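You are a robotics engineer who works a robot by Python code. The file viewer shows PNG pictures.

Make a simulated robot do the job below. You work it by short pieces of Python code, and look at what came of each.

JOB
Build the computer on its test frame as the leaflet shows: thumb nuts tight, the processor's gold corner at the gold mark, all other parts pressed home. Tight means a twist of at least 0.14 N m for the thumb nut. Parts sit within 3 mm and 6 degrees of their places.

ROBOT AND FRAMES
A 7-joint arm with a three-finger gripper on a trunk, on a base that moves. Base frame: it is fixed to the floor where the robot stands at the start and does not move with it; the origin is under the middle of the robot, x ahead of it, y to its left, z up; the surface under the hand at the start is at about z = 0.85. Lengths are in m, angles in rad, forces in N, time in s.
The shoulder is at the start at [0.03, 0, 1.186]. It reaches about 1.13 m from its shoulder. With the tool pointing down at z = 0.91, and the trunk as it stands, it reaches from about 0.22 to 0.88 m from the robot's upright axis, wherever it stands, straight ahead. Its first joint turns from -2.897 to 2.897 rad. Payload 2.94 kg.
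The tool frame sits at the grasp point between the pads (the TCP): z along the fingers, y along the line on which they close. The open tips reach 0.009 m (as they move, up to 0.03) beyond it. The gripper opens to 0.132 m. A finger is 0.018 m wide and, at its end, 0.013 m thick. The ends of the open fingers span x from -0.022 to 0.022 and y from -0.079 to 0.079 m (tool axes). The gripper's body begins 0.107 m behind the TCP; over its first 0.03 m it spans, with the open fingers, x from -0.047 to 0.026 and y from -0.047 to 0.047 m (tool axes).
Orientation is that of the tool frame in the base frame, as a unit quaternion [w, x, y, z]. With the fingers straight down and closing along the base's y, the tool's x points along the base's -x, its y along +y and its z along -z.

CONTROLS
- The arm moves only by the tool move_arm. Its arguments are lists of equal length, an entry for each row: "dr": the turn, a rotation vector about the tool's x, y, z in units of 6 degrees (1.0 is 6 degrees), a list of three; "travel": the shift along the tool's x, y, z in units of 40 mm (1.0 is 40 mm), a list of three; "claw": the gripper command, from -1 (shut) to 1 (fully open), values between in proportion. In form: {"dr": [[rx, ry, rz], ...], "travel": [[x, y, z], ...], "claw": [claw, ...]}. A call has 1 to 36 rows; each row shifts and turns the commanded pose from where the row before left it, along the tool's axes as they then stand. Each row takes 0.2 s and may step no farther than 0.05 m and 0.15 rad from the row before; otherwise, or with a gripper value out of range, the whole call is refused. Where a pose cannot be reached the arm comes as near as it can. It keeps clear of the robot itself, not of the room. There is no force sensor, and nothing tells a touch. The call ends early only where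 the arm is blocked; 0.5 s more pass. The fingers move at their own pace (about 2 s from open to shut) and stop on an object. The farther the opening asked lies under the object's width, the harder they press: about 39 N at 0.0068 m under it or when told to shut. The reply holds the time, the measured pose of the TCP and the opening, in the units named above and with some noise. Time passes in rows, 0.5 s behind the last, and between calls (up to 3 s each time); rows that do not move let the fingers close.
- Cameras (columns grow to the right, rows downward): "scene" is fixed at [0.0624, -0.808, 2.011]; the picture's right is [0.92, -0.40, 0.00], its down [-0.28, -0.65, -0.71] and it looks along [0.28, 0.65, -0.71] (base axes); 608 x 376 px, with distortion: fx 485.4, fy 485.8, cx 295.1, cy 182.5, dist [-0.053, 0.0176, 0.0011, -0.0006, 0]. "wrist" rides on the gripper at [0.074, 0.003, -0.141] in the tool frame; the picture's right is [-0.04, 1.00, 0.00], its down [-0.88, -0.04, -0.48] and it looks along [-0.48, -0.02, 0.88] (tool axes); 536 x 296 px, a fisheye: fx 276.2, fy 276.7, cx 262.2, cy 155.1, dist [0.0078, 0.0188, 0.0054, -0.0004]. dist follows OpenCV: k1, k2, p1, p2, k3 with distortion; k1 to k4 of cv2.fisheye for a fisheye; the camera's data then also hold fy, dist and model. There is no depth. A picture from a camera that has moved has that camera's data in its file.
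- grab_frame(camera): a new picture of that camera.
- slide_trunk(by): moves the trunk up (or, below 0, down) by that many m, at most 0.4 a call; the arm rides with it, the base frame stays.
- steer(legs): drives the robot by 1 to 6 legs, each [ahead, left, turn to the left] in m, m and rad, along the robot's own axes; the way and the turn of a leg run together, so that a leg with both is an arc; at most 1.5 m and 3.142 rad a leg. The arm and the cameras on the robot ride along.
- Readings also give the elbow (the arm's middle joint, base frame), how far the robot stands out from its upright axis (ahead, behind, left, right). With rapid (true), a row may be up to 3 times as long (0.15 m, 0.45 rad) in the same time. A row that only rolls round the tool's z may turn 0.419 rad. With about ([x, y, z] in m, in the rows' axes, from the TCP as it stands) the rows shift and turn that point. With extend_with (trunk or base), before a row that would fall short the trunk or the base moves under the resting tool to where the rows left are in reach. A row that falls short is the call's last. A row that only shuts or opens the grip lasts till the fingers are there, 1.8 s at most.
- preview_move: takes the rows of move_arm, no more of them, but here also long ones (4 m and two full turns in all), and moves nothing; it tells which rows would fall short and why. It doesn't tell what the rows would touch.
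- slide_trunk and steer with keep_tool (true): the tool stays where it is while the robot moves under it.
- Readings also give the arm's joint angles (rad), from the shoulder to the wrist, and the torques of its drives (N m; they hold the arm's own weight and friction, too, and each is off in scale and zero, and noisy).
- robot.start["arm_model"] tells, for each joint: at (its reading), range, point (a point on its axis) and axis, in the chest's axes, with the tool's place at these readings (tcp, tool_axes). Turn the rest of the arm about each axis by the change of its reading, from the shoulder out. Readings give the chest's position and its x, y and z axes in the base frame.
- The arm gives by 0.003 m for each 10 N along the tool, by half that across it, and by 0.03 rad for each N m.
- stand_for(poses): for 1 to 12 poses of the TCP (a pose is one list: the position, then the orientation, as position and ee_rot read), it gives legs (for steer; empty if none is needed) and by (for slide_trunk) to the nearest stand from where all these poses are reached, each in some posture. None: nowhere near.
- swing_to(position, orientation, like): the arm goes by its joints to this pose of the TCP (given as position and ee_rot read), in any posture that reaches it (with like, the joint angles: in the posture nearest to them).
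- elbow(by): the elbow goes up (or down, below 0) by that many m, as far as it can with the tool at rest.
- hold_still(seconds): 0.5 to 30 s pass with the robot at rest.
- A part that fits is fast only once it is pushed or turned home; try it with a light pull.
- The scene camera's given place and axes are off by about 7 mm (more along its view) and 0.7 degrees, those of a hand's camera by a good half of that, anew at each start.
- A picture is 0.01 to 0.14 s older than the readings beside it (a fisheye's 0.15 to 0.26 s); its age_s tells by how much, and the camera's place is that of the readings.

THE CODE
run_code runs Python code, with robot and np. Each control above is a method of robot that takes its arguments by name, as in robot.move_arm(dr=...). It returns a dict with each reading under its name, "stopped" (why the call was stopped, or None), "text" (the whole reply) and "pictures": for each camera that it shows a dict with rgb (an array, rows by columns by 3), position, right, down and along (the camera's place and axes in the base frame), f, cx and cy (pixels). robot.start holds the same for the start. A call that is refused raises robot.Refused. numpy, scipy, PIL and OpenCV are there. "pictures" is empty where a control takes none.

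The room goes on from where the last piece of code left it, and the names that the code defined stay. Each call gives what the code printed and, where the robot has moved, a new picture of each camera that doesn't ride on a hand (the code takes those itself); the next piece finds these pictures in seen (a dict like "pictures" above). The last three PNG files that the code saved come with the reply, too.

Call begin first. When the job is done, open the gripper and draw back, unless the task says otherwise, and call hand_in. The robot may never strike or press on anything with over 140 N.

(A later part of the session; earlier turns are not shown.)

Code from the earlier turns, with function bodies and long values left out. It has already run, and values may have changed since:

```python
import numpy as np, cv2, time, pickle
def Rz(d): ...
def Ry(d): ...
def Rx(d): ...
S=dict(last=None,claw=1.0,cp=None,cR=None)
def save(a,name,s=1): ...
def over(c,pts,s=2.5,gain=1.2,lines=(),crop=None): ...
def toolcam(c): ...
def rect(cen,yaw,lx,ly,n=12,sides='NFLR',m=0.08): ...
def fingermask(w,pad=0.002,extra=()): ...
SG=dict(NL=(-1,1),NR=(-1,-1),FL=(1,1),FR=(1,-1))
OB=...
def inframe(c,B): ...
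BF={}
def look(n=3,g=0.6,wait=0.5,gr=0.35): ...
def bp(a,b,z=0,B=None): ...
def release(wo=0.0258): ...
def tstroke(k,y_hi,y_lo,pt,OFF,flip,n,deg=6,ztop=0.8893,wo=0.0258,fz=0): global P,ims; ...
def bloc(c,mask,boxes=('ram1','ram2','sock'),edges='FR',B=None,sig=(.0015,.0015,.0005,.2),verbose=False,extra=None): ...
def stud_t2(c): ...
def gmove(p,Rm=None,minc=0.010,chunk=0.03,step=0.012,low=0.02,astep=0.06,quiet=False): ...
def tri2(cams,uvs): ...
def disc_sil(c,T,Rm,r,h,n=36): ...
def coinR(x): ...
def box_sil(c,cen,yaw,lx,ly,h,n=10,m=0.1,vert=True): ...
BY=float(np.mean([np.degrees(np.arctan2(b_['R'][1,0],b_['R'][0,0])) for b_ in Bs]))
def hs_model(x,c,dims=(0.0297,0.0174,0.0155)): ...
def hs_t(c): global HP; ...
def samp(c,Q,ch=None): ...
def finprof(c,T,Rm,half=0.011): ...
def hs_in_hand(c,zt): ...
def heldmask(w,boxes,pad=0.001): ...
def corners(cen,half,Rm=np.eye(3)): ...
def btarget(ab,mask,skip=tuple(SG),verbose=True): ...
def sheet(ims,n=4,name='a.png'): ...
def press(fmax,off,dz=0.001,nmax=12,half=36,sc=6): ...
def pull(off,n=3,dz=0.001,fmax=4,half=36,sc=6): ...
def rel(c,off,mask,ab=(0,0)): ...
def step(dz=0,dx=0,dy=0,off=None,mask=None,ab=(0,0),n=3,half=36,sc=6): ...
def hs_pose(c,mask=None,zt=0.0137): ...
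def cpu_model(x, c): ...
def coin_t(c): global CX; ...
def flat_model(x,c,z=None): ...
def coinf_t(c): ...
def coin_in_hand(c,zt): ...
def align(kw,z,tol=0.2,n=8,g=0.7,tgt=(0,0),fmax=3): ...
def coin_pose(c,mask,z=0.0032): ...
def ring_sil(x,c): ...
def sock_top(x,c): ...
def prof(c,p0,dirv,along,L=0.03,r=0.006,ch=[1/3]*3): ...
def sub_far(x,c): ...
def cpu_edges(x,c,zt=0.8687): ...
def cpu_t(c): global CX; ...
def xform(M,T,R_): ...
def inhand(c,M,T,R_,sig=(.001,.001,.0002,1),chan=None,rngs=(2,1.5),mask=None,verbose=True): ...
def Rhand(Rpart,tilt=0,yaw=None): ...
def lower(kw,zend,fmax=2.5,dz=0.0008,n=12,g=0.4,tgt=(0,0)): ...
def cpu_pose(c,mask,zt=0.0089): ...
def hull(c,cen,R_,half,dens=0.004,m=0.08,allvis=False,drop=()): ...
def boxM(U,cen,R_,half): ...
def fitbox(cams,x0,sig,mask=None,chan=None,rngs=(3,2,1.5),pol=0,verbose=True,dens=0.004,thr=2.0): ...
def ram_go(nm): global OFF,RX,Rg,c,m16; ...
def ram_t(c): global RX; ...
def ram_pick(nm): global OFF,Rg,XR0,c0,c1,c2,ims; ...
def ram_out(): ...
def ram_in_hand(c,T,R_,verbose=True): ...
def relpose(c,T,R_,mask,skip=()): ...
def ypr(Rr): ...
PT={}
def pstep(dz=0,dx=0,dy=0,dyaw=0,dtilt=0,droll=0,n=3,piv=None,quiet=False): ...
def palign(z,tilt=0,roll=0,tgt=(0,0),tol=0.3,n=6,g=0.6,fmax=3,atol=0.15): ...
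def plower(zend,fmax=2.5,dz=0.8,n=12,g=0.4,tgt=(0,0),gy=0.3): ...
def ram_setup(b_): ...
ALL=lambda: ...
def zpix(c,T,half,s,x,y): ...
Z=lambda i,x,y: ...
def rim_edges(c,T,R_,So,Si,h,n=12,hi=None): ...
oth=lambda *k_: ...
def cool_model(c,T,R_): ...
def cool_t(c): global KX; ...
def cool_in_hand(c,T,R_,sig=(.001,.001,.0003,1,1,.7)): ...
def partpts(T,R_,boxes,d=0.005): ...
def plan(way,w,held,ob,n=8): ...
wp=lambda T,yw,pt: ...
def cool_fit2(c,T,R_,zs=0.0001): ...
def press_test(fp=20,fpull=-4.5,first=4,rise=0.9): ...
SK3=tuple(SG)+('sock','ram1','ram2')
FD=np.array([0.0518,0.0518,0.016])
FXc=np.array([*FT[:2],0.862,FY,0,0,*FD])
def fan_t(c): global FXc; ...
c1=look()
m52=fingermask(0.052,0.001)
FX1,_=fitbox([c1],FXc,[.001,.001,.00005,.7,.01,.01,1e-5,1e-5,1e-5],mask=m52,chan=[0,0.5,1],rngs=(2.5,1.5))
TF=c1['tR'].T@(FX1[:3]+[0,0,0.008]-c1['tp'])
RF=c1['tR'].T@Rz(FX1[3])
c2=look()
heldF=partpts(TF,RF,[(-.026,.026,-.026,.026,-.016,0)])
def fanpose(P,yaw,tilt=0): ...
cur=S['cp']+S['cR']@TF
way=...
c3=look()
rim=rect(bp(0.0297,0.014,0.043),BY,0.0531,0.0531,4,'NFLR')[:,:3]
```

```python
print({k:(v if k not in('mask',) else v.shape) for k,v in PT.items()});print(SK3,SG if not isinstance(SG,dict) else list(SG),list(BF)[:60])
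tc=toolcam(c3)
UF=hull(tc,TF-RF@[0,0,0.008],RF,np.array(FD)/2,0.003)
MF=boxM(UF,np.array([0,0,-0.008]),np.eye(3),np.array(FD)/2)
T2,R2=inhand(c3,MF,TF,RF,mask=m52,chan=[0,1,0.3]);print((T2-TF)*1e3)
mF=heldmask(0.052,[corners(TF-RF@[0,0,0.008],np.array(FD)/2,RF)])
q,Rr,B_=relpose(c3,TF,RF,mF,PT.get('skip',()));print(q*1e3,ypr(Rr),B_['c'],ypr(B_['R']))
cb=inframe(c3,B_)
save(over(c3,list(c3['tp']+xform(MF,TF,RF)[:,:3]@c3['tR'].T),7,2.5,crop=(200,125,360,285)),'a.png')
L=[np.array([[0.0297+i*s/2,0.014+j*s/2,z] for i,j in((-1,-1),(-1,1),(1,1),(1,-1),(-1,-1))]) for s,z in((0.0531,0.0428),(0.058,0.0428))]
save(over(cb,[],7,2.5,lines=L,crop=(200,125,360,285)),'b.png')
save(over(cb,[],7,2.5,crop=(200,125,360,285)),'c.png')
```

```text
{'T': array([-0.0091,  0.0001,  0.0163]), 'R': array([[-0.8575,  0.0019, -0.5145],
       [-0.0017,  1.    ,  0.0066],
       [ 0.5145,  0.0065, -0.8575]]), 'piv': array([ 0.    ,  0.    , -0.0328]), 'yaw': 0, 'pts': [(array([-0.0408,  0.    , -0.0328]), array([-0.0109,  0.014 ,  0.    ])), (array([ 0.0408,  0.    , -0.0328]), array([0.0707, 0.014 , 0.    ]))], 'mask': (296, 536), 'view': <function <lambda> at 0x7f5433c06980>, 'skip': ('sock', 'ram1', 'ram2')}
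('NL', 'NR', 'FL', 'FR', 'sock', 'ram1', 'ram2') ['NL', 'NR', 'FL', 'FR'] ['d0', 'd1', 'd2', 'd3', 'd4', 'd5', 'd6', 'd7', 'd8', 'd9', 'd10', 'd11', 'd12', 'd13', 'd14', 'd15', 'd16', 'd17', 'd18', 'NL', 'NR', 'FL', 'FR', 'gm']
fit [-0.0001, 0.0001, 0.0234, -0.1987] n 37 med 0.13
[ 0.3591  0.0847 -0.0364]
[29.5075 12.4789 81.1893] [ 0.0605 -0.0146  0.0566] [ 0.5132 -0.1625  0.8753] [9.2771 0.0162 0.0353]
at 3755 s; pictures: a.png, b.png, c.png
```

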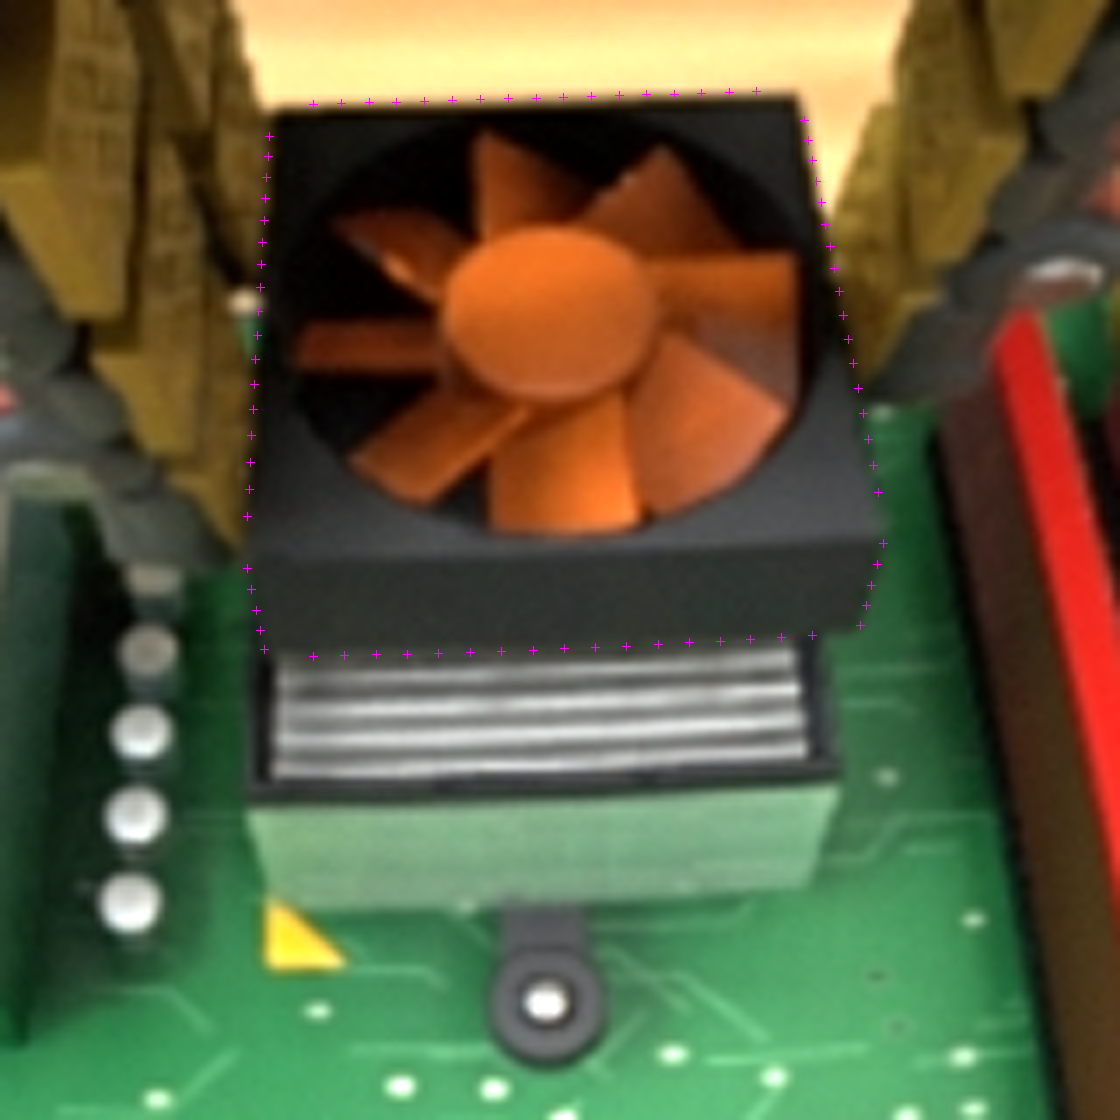

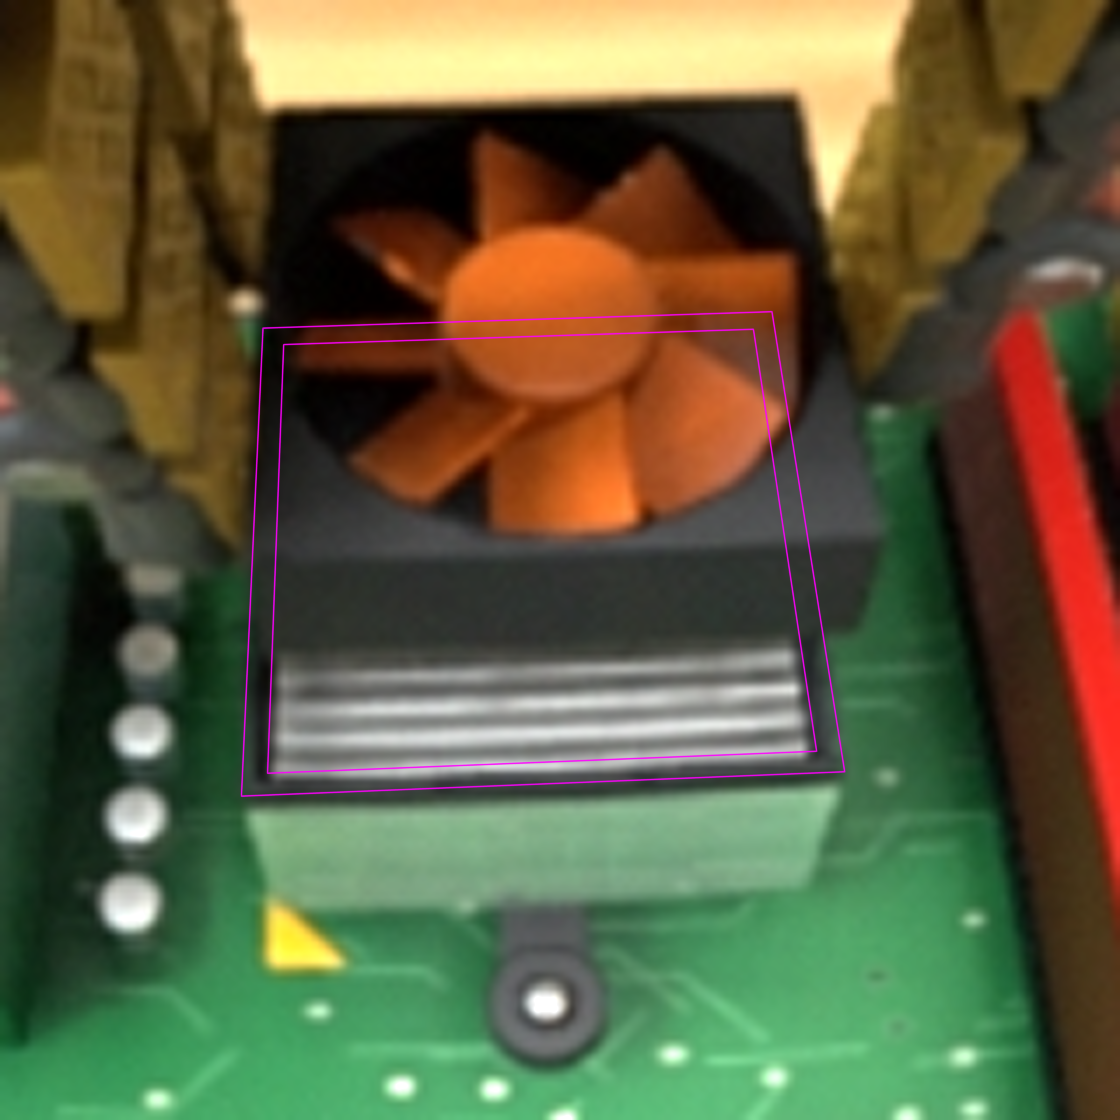

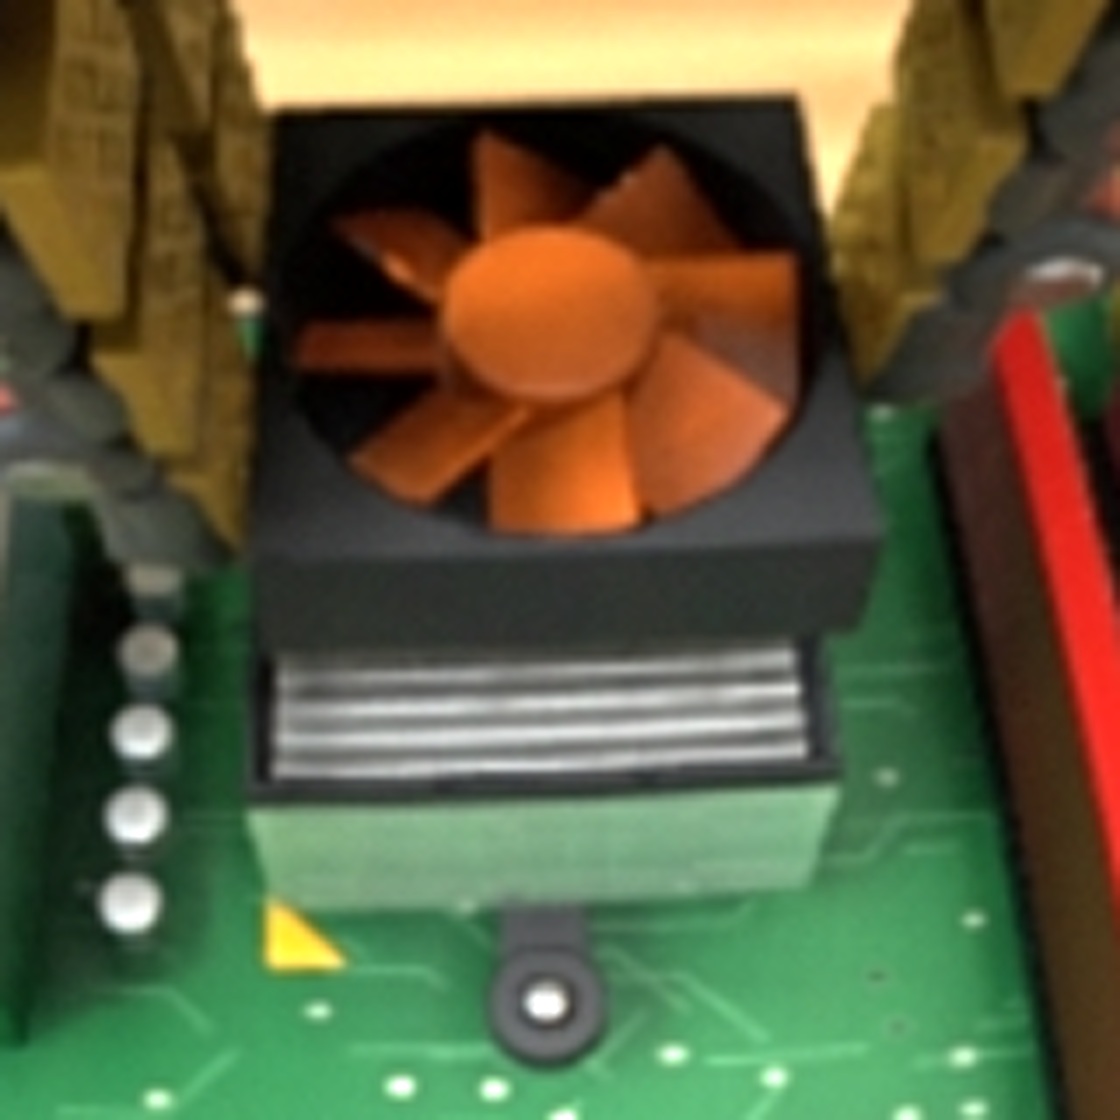

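```python
TF=TF+[0.0002,0.00005,0];RF=RF@Rz(-0.1)
PT.clear();PT.update(T=TF,R=RF,piv=np.array([-0.0259,0,-0.016]),yaw=0,pts=[(np.array([-0.0259,0,-0.016]),np.array([0.0297-0.0259,0.014,0.039])),(np.array([0.0259,0,-0.016]),np.array([0.0297+0.0259,0.014,0.039]))],mask=mF,skip=('sock','ram1','ram2'),view=lambda c:over(c,[],5,2.5,crop=(220,190,340,250)))
ims=[]
c,ok=palign(10,tilt=3,tgt=(0.6,0));c,ok=palign(5.5,tilt=3,tgt=(0.6,0));print(ok);sheet(ims[-6:],3)
```

```text
[-0.41 -1.3  26.28] | [-0.41 -1.35 26.27] ang [-0.05 -0.01  0.06] ez -0.1 F [ 0.   0.  -0.5] op 0.0519 cl 62
[-0.56  0.11 14.78] | [-0.59 -0.01 16.43] ang [-0.13  1.83 -0.17] ez 0.0 F [-0.2 -0.1  0.1] op 0.0519 cl 71
[0.2  0.18 9.75] | [ 0.14  0.09 12.22] ang [-0.1   2.73  0.05] ez 0.8 F [-0.6  0.  -0.2] op 0.0519 cl 75
[0.2  0.1  9.72] | [ 0.15  0.01 12.17] ang [-0.09  2.71  0.12] ez 0.5 F [-0.4 -0.  -0.1] op 0.0519 cl 75
[ 0.39 -0.28 10.06] | [ 0.32 -0.36 12.87] ang [-0.08  3.1  -0.19] ez 0.1 F [ 0.3 -0.4 -0.3] op 0.0519 cl 77
[ 0.43 -0.29  9.91] | [ 0.36 -0.39 12.71] ang [-0.11  3.1  -0.2 ] ez 0.1 F [-0.   0.2 -0.3] op 0.0519 cl 77
[1.14 0.4  6.11] | [1.06 0.77 9.07] ang [0.41 3.27 0.3 ] ez 1.0 F [-0.1  0.1 -0.3] op 0.0519 cl 76
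[ 0.88 -0.18  4.91] | [ 0.81 -0.28  7.53] ang [-0.11  2.91 -0.15] ez -0.4 F [-0.6 -0.1  0. ] op 0.0519 cl 76
True
at 3764 s; pictures: scene, a.png
```

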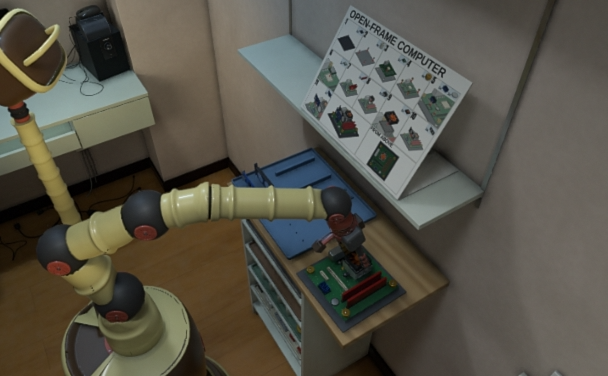

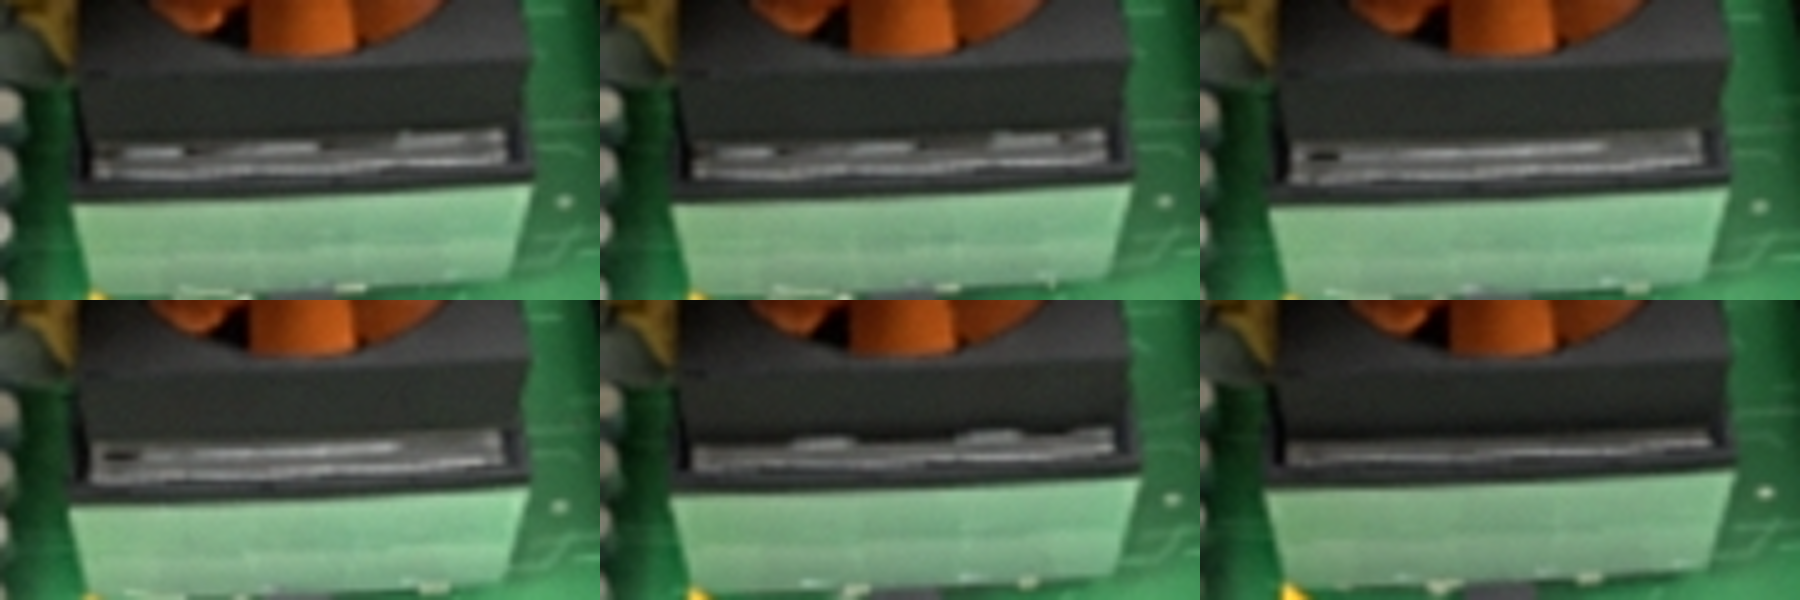

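```python
ims=[]
c=plower(1.8,fmax=2.2,dz=0.7,n=7,tgt=(0.0,0));sheet(ims[-9:],3)
```

```text
[-0.26 -0.14  4.27] | [-0.33 -0.21  6.94] ang [-0.08  2.95 -0.06] ez 0.9 F [-0.1  0.1 -0.1] op 0.0519 cl 76
[0.03 0.19 3.34] | [-0.04  0.16  6.03] ang [-0.03  2.98  0.01] ez -0.3 F [ 0.1  0.1 -0.5] op 0.0519 cl 77
[0.29 0.42 2.76] | [0.23 0.34 5.4 ] ang [-0.08  2.92 -0.01] ez -0.1 F [ 0.1 -0.   0.4] op 0.0519 cl 76
[-0.13 -0.05  2.  ] | [-0.21 -0.11  4.78] ang [-0.06  3.07  0.05] ez 0.5 F [ 0.1 -0.2  0.3] op 0.0519 cl 77
[ 0.47 -0.34  1.63] | [ 0.4  -0.39  4.28] ang [-0.05  2.94  0.12] ez 1.0 F [-2.   1.9  0.7] op 0.0519 cl 76
at 3769 s; pictures: scene, a.png
```

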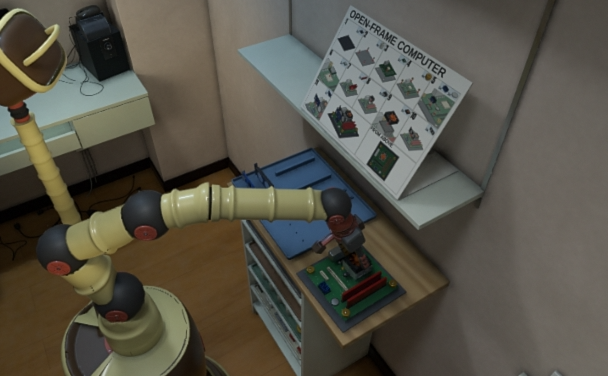

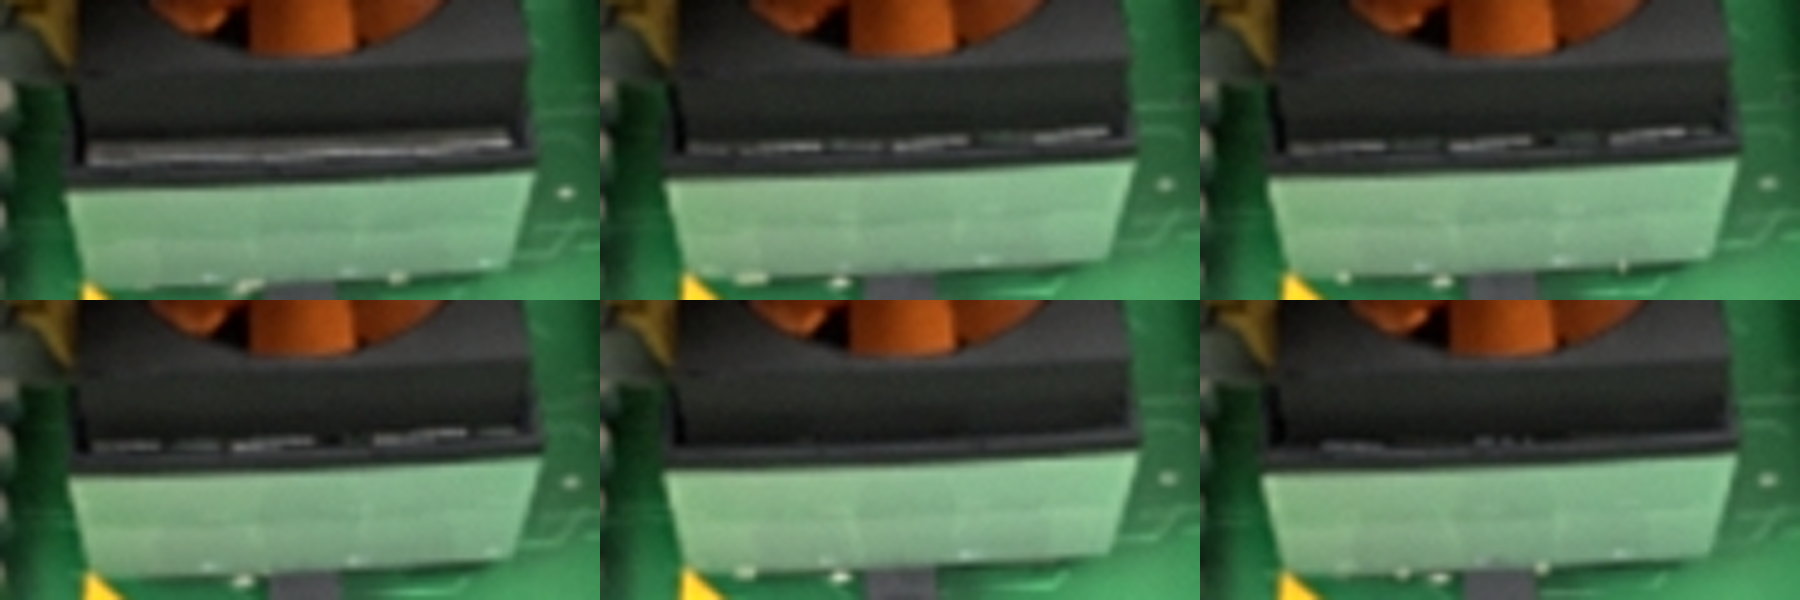

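```python
ims=[]
c=pstep(0,-0.7,0.5)
for i in range(5):
    q=c['q'];c=pstep(0.1,(-0.2-q[0])*0.4,(0.1-q[1])*0.4,-c['ang'][0]*0.3,-min(0.75,max(c['ang'][1],0)))
    if c['F'][2]>3 or c['ang'][1]<0.2: break
sheet(ims[-9:],3)
```

```text
[-0.24 -0.34  0.68] | [-0.32 -0.27  3.47] ang [0.08 3.08 0.13] ez -0.2 F [ 1.6  0.6 -0.4] op 0.0519 cl 77
[-0.31 -0.19  1.25] | [-0.36 -0.09  3.42] ang [ 0.11  2.4  -0.07] ez -0.1 F [ 0.9 -0.2 -0.5] op 0.0519 cl 73
[-0.22  0.35  0.55] | [-0.24  0.41  2.22] ang [0.07 1.85 0.1 ] ez -0.8 F [ 0.3 -0.1  0.2] op 0.0519 cl 72
[-0.3   0.36  0.85] | [-0.31  0.5   1.63] ang [ 0.15  0.86 -0.13] ez -0.1 F [ 0.8 -0.4  1. ] op 0.0519 cl 67
[-0.    0.18  1.62] | [-0.    0.32  1.58] ang [ 0.15 -0.04 -0.21] ez 0.9 F [-0.1  0.2 -0.7] op 0.0519 cl 61
at 3774 s; pictures: scene, a.png
```

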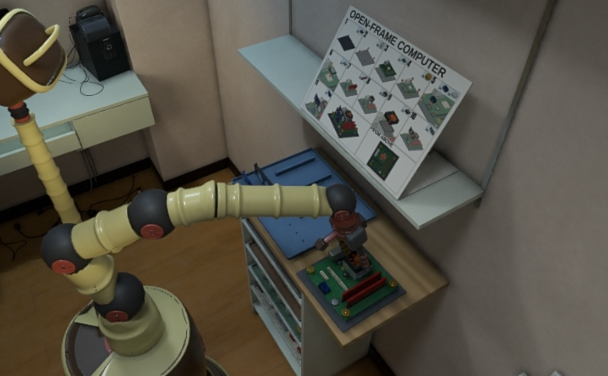

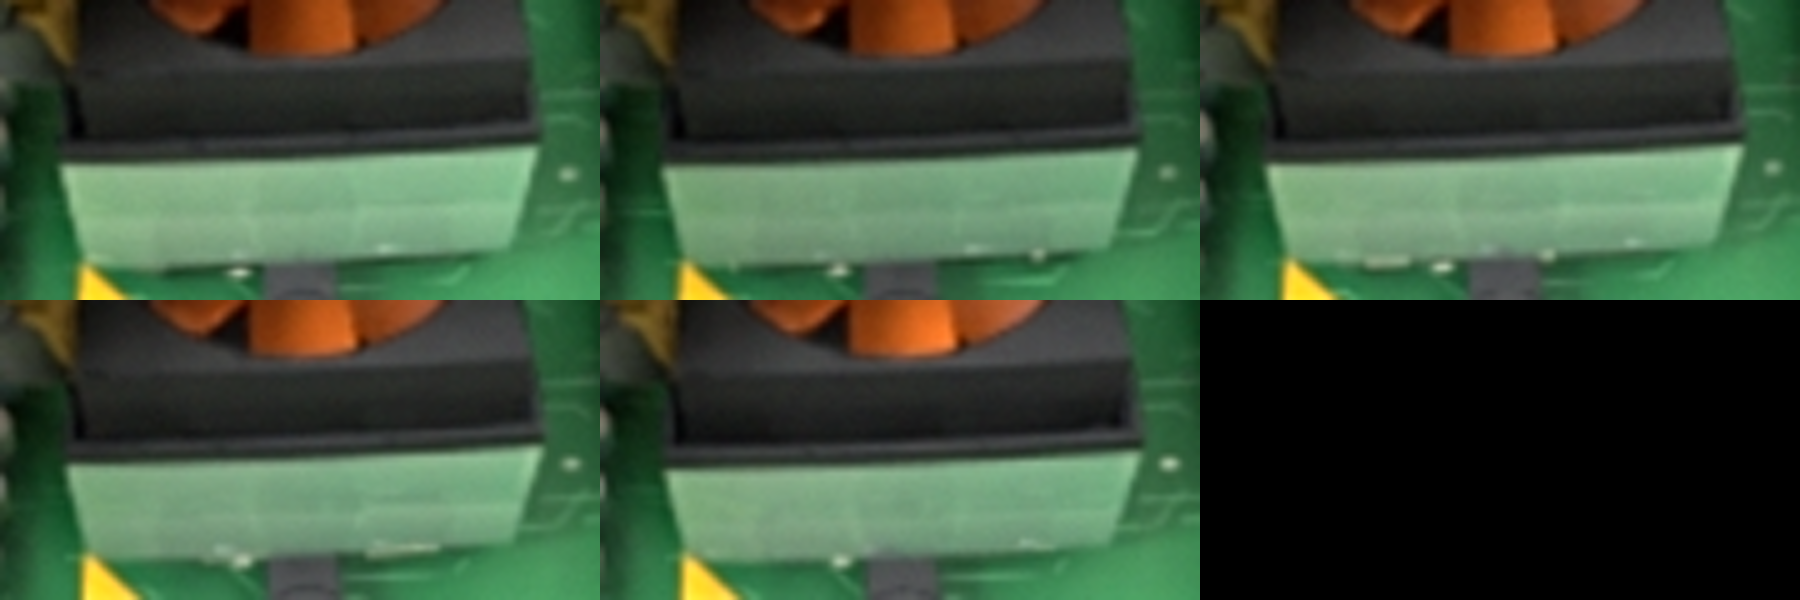

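```python
ims=[]
c,res=press_test(20,-3.2);print(res);sheet(ims[-12:],3)
```

```text
[-0.2  -0.12  1.36] | [-0.2   0.05  1.38] ang [ 0.19  0.03 -0.03] ez 0.8 F [-0.9 -0.4  1.5] op 0.0519 cl 61
[-0.2  -0.08  1.28] | [-0.2   0.08  1.29] ang [ 0.17  0.02 -0.09] ez 1.5 F [-0.8 -0.6  1.8] op 0.0519 cl 61
[-0.15 -0.03  1.08] | [-0.15  0.1   1.09] ang [ 0.14  0.01 -0.12] ez 2.1 F [-1.3 -0.7  4.1] op 0.0519 cl 61
[-0.15  0.01  0.97] | [-0.15  0.12  0.98] ang [ 0.13  0.01 -0.12] ez 2.7 F [-0.8  0.4  5.6] op 0.0519 cl 61
[-0.14  0.04  0.87] | [-0.14  0.15  0.88] ang [ 0.13  0.   -0.12] ez 4.3 F [-1.9 -0.6  9.2] op 0.0519 cl 61
[-0.12  0.04  0.72] | [-0.12  0.13  0.73] ang [ 0.1   0.   -0.15] ez 5.8 F [-2.5 -0.9 10.8] op 0.0519 cl 61
[-0.11  0.02  0.71] | [-0.11  0.12  0.68] ang [ 0.11 -0.03 -0.1 ] ez 7.4 F [-2.9 -0.8 12.5] op 0.0519 cl 61
[-0.19 -0.    0.81] | [-0.19  0.12  0.83] ang [ 0.13  0.02 -0.04] ez 9.0 F [-3.9 -0.6 16.1] op 0.0519 cl 61
[-0.25  0.02  0.85] | [-0.25  0.16  0.97] ang [ 0.16  0.13 -0.03] ez 10.6 F [-3.6  0.8 19.3] op 0.0519 cl 62
[-0.25 -0.03  0.88] | [-0.25  0.11  0.98] ang [0.15 0.1  0.01] ez 12.2 F [-3.9  0.7 21.1] op 0.0519 cl 62
unload
[-0.25  0.02  1.21] | [-0.25  0.13  1.19] ang [ 0.12 -0.02 -0.01] ez 1.4 F [-0.   0.2  4.2] op 0.0519 cl 61
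[-0.31 -0.15  1.49] | [-0.31  0.03  1.41] ang [ 0.19 -0.08 -0.06] ez 0.9 F [-0.7 -0.5  2.6] op 0.0519 cl 61
[-0.05  0.33  1.36] | [-0.05  0.48  1.25] ang [ 0.17 -0.12 -0.17] ez 0.3 F [ 0.2  0.  -0.2] op 0.0519 cl 61
[-0.    0.29  1.54] | [-0.    0.44  1.54] ang [ 0.17  0.01 -0.16] ez 0.4 F [-0.3 -0.1  0.1] op 0.0519 cl 62
[-0.34 -0.17  2.98] | [-0.34 -0.09  2.98] ang [ 0.09 -0.   -0.28] ez 0.4 F [ 0.   0.  -0.6] op 0.0519 cl 62
FREE
False
at 3788 s; pictures: scene, a.png
```

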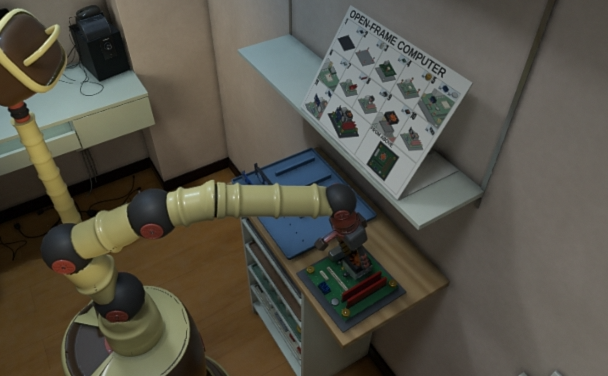

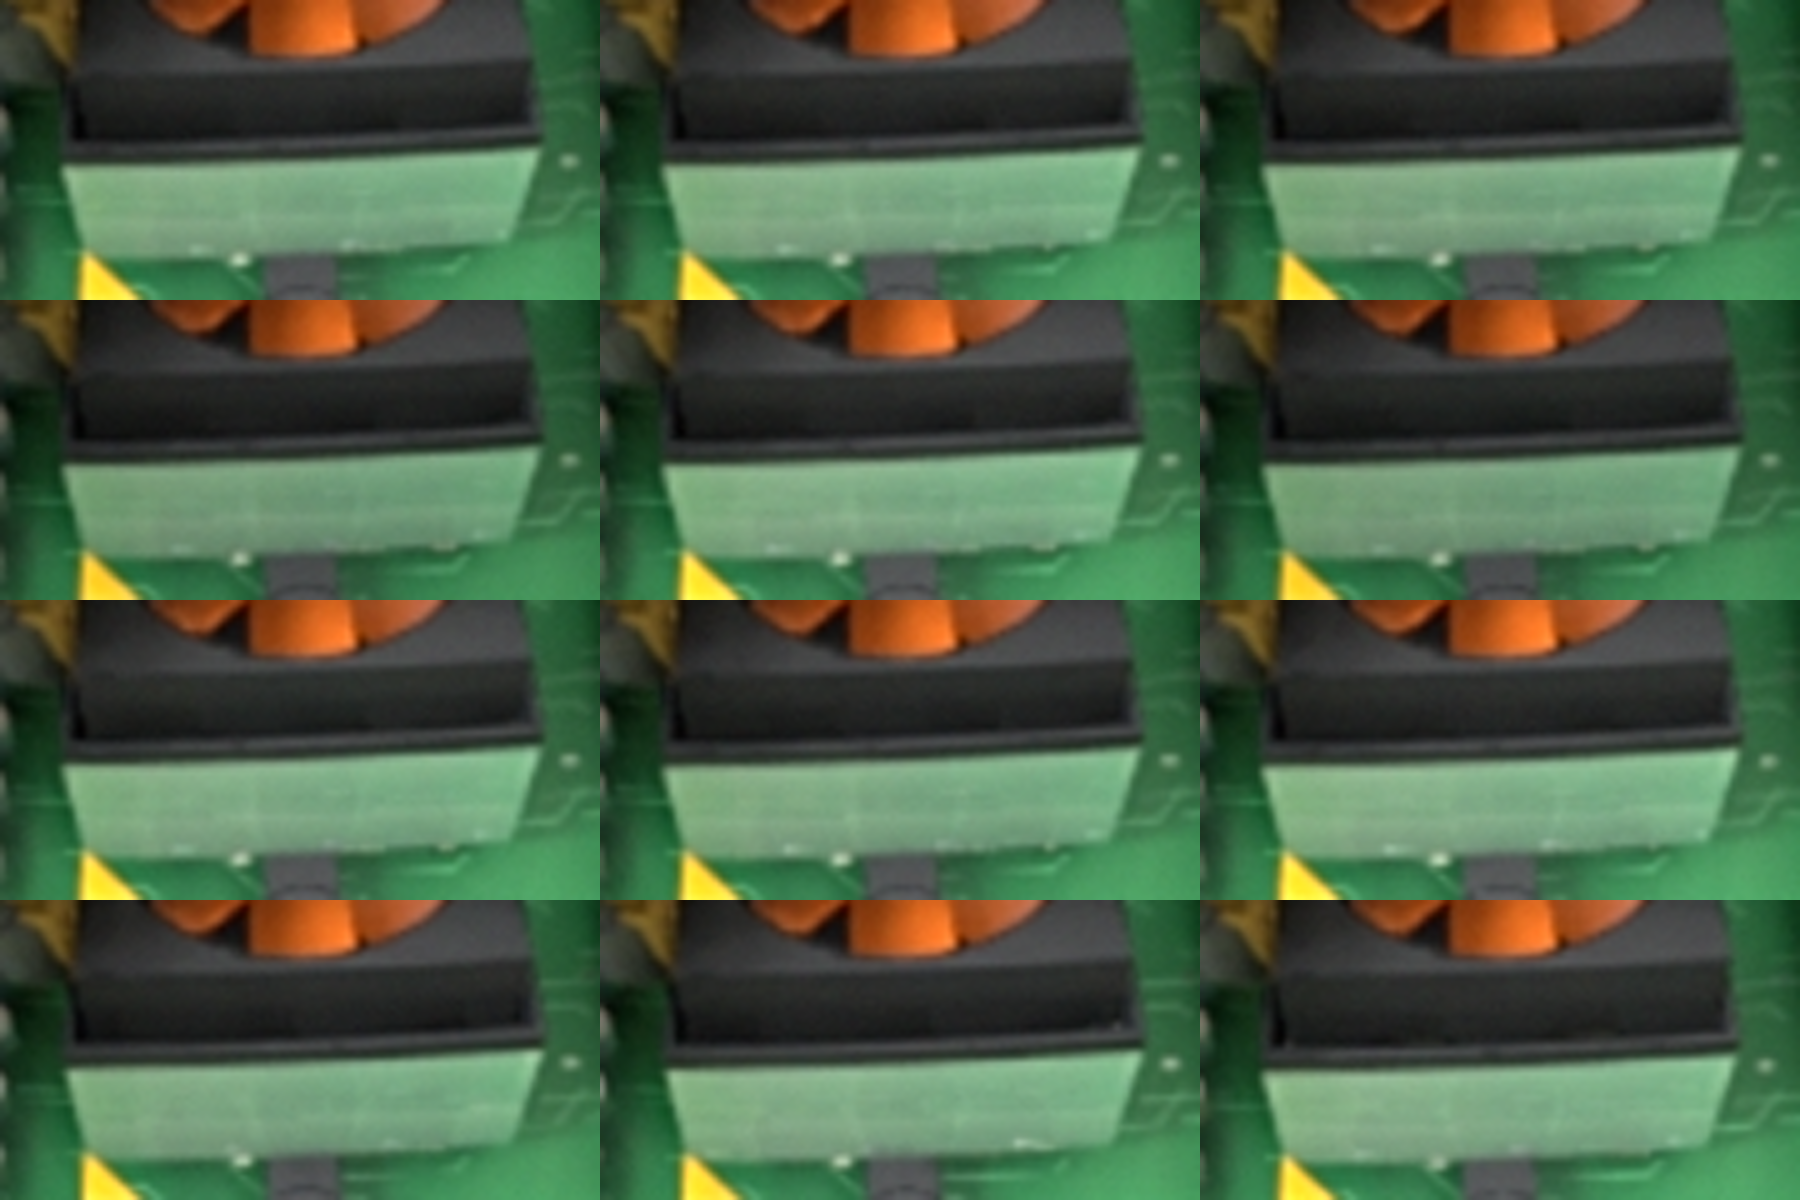

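```python
ims=[]
def probe(fm=4,dz=0.5,n=12):
    for i in range(n):
        c=pstep(dz,n=4)
        if c['F'][2]>fm: break
    return c
c=pstep(0,0,0,0,2.0,n=4);c=probe()
print('up');c=pstep(-(c['e'][2]+2.3),n=4)
c=pstep(0,0,0,0,-2.0,n=4);c=pstep(0,0,0,0,-1.8,piv=[0.0259,0,-0.016],n=4);c=probe()
sheet(ims[-12:],3)
```

```text
[-0.51  0.3   1.92] | [-0.55  0.45  3.83] ang [0.17 2.12 0.29] ez -1.0 F [ 2.4 -0.5  0.6] op 0.0519 cl 73
[-0.4   0.33  1.64] | [-0.44  0.47  3.56] ang [0.16 2.12 0.23] ez -0.6 F [ 2.5 -0.3 -0. ] op 0.0519 cl 73
[-0.39  0.32  1.6 ] | [-0.43  0.46  3.51] ang [0.16 2.12 0.26] ez -0.1 F [ 3.  -0.5  0.1] op 0.0519 cl 73
[-0.35  0.09  1.  ] | [-0.39  0.22  2.86] ang [0.15 2.05 0.28] ez -0.2 F [1.7 0.2 0.4] op 0.0519 cl 72
[-0.33  0.28  0.55] | [-0.37  0.44  2.52] ang [0.18 2.18 0.29] ez 0.0 F [ 3.1 -0.8  1. ] op 0.0519 cl 72
[-0.3   0.29  0.46] | [-0.33  0.44  2.43] ang [0.17 2.17 0.27] ez 0.5 F [ 3.4 -1.   0.8] op 0.0519 cl 72
[-0.39  0.31  0.53] | [-0.42  0.45  2.45] ang [0.15 2.13 0.35] ez 0.9 F [1.1 0.5 3.4] op 0.0519 cl 72
[-0.41  0.29  0.59] | [-0.44  0.43  2.49] ang [0.16 2.11 0.38] ez 1.4 F [1.2 0.9 3.6] op 0.0519 cl 72
[-0.32  0.32  0.3 ] | [-0.35  0.43  2.19] ang [0.13 2.09 0.29] ez 1.8 F [0.6 0.8 5.2] op 0.0519 cl 72
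up
[-0.36  0.27  0.64] | [-0.4   0.45  2.61] ang [0.19 2.18 0.28] ez -1.7 F [ 3.8 -1.3 -2.1] op 0.0519 cl 72
[-0.61  0.29  2.77] | [-0.61  0.39  3.03] ang [0.11 0.3  0.02] ez -0.3 F [ 2.3 -0.8  0.2] op 0.0519 cl 63
[-0.74  0.33  3.92] | [-0.77  0.44  2.32] ang [ 0.13 -1.78 -0.1 ] ez -1.2 F [ 2.2 -1.  -1.3] op 0.0519 cl 53
[-1.17  0.34  4.63] | [-1.2   0.42  2.91] ang [ 0.09 -1.9  -0.07] ez 0.2 F [ 0.1 -0.5 -0.4] op 0.0519 cl 52
[-0.99  0.34  4.36] | [-1.02  0.44  2.65] ang [ 0.11 -1.89 -0.08] ez 0.4 F [ 0.3 -0.9  0.9] op 0.0519 cl 52
[-0.96  0.29  4.12] | [-0.98  0.42  2.52] ang [ 0.14 -1.77 -0.08] ez 0.8 F [1.1 0.4 1.7] op 0.0519 cl 53
[-0.57  0.4   2.6 ] | [-0.6   0.49  1.02] ang [ 0.1  -1.74 -0.18] ez -1.1 F [ 0.4 -0.6  2.6] op 0.0519 cl 53
[-0.58  0.39  2.62] | [-0.6   0.48  1.04] ang [ 0.1  -1.75 -0.17] ez -0.5 F [-0.6 -0.5  2.6] op 0.0519 cl 53
[-0.59  0.39  2.68] | [-0.61  0.49  1.1 ] ang [ 0.11 -1.75 -0.16] ez -0.0 F [-0.  -0.7  2.4] op 0.0519 cl 53
[-0.58  0.31  2.52] | [-0.6   0.43  1.05] ang [ 0.13 -1.62 -0.16] ez 0.4 F [-0.3 -0.5  4.1] op 0.0519 cl 53
at 3805 s; pictures: scene, a.png
```

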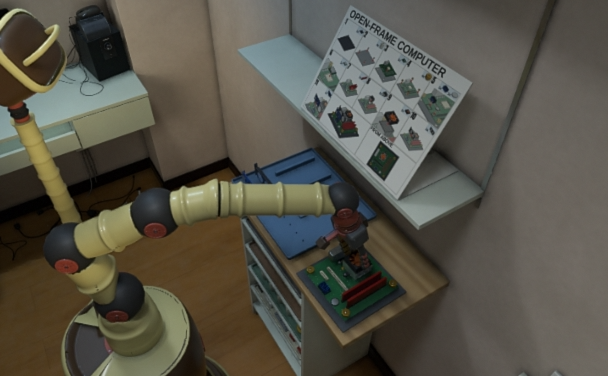

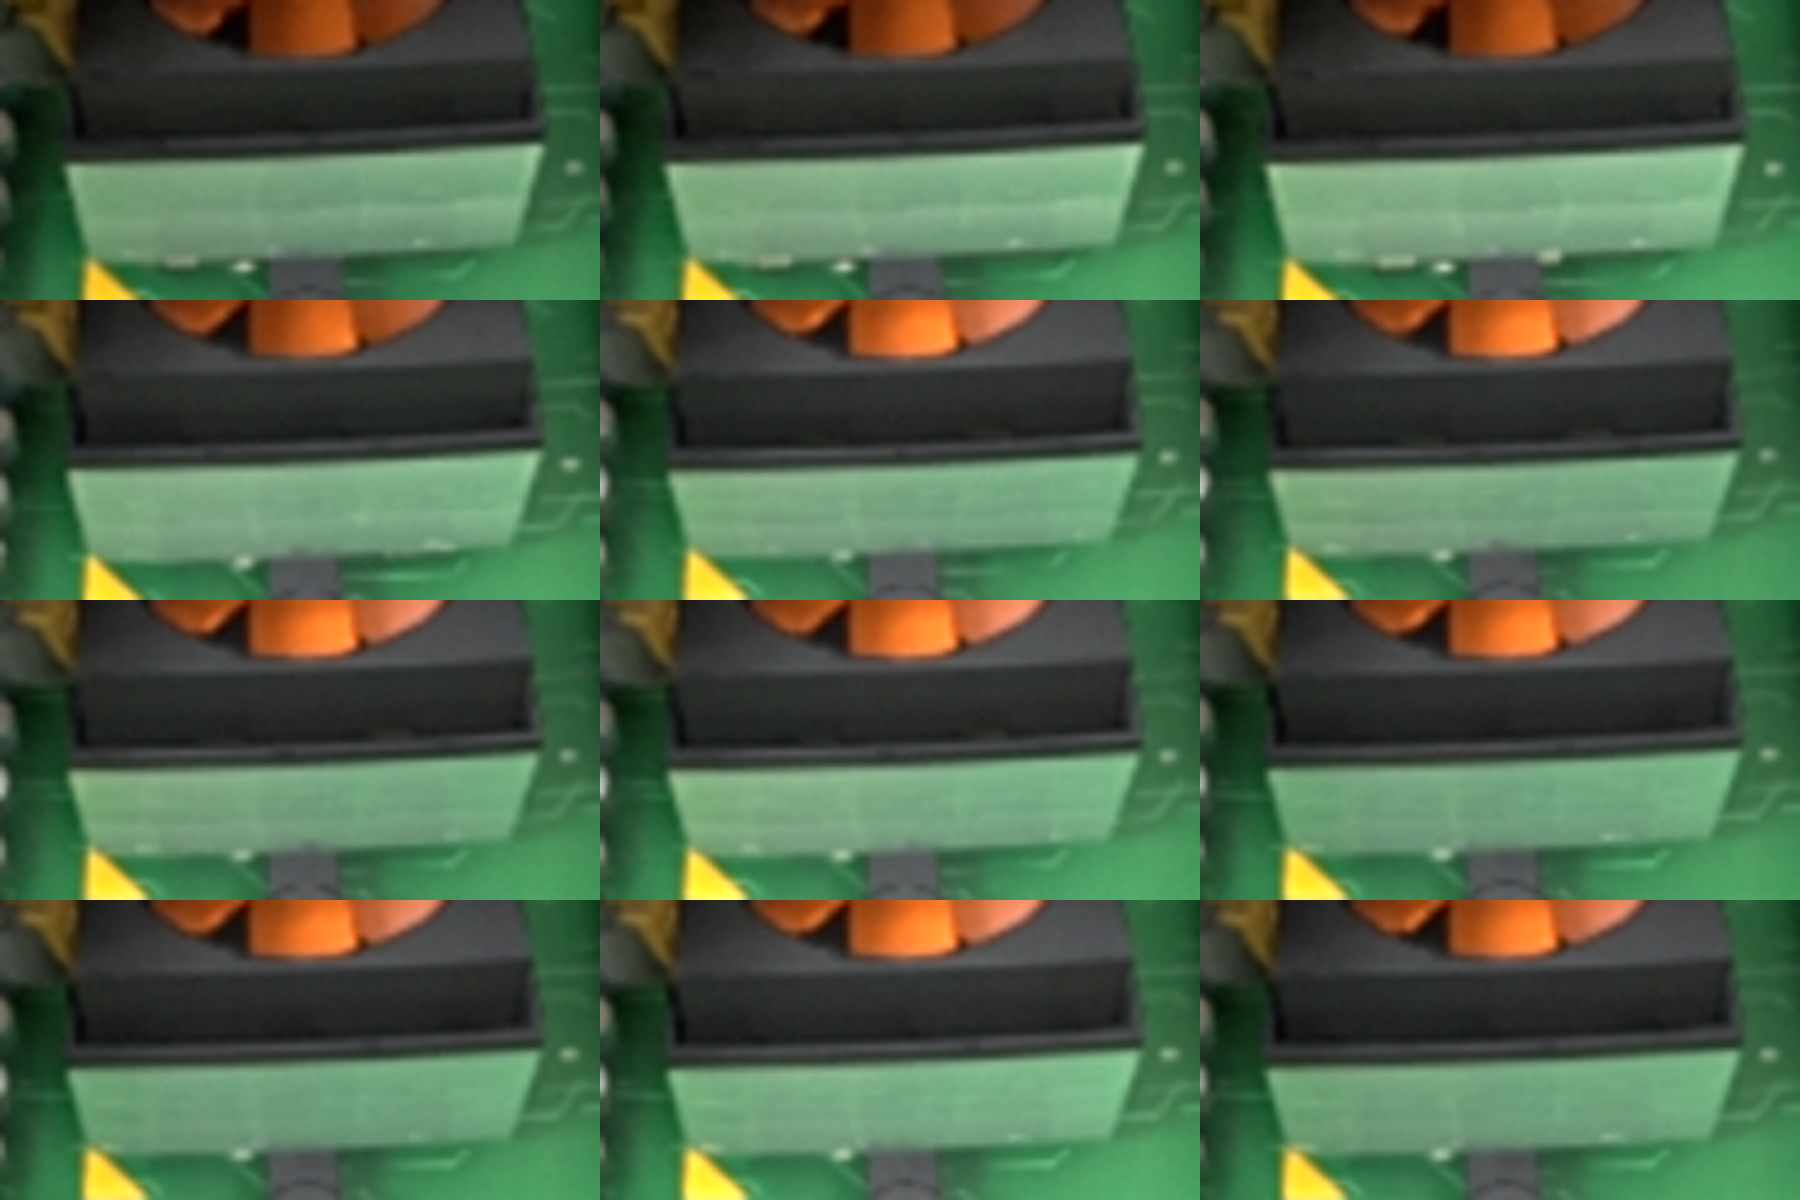

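```python
ims=[]
c=pstep(-1.0,0.3,0,0,0,n=3);c=pstep(0,0.3,-0.2,0,2.2,piv=[0.0259,0,-0.016],n=3)
c,ok=palign(1.4,tilt=0.6,tgt=(0.25,0.15),n=4,atol=0.25);print(ok)
c,res=press_test(25,-3.2);print(res);sheet(ims[-6:],3)
```

```text
[-0.48  0.39  2.65] | [-0.5   0.49  1.07] ang [ 0.11 -1.76 -0.17] ez -0.5 F [-0.  -1.2  2.8] op 0.0519 cl 53
[-0.13  0.22  0.95] | [-0.13  0.35  1.39] ang [0.14 0.48 0.28] ez 0.3 F [-2.5  0.   5. ] op 0.0519 cl 64
[-0.16  0.23  1.01] | [-0.16  0.37  1.45] ang [0.15 0.49 0.28] ez 0.3 F [-2.3  0.   4.7] op 0.0519 cl 64
False
[-0.07  0.23  0.81] | [-0.08  0.33  1.27] ang [0.1  0.51 0.23] ez 1.0 F [-2.1 -0.3  6.8] op 0.0519 cl 64
[-0.09  0.23  0.82] | [-0.09  0.35  1.27] ang [0.12 0.5  0.25] ez 1.7 F [-0.6 -0.7  6.3] op 0.0519 cl 64
[-0.05  0.27  0.72] | [-0.05  0.38  1.17] ang [0.12 0.5  0.21] ez 2.3 F [-1.3 -0.6  8.1] op 0.0519 cl 64
[-0.06  0.3   0.7 ] | [-0.06  0.39  1.15] ang [0.1  0.51 0.19] ez 3.0 F [-1.5 -0.5  9.9] op 0.0519 cl 64
[-0.06  0.25  0.58] | [-0.06  0.35  1.09] ang [0.12 0.56 0.23] ez 4.6 F [-2.8 -0.4 12.2] op 0.0519 cl 65
[-0.08  0.24  0.61] | [-0.09  0.38  1.12] ang [0.15 0.56 0.26] ez 6.1 F [-3.  -0.4 15.5] op 0.0519 cl 65
[-0.07  0.26  0.57] | [-0.08  0.37  1.06] ang [0.12 0.54 0.23] ez 7.7 F [-3.  -0.5 16.9] op 0.0519 cl 64
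[-0.13  0.25  0.53] | [-0.13  0.39  1.1 ] ang [0.15 0.63 0.27] ez 9.2 F [-3.9 -0.4 20.5] op 0.0519 cl 65
[-0.13  0.26  0.62] | [-0.13  0.42  1.14] ang [0.18 0.58 0.3 ] ez 10.8 F [-4.2 -0.5 22.3] op 0.0519 cl 65
[-0.13  0.27  0.57] | [-0.13  0.43  1.1 ] ang [0.18 0.58 0.29] ez 12.4 F [-4.9 -0.5 25.1] op 0.0519 cl 65
unload
[-0.15  0.25  0.86] | [-0.15  0.36  1.43] ang [0.13 0.63 0.31] ez 1.5 F [-0.4  1.2  6.2] op 0.0519 cl 65
[-0.17  0.27  0.89] | [-0.17  0.3   1.49] ang [0.04 0.66 0.31] ez 0.8 F [0.4 1.  4.6] op 0.0519 cl 65
[-0.16  0.28  0.89] | [-0.16  0.31  1.49] ang [0.03 0.66 0.31] ez 0.1 F [0.1 1.3 4.6] op 0.0519 cl 65
[-0.07  0.32  0.82] | [-0.08  0.38  1.37] ang [0.07 0.61 0.1 ] ez -0.5 F [-0.1 -0.2  2.6] op 0.0519 cl 65
[-0.46  0.01  1.16] | [-0.46  0.08  1.67] ang [0.08 0.56 0.02] ez -0.9 F [ 0.4  0.2 -0.1] op 0.0519 cl 65
[-0.26  0.26  1.38] | [-0.26  0.38  1.93] ang [0.13 0.61 0.  ] ez -1.3 F [ 0.1  0.  -0.7] op 0.0519 cl 65
[-0.59 -0.22  3.07] | [-0.6  -0.12  3.63] ang [ 0.11  0.62 -0.09] ez -0.1 F [0.1 0.1 0.1] op 0.0519 cl 67
FREE
False
at 3824 s; pictures: scene, a.png
```

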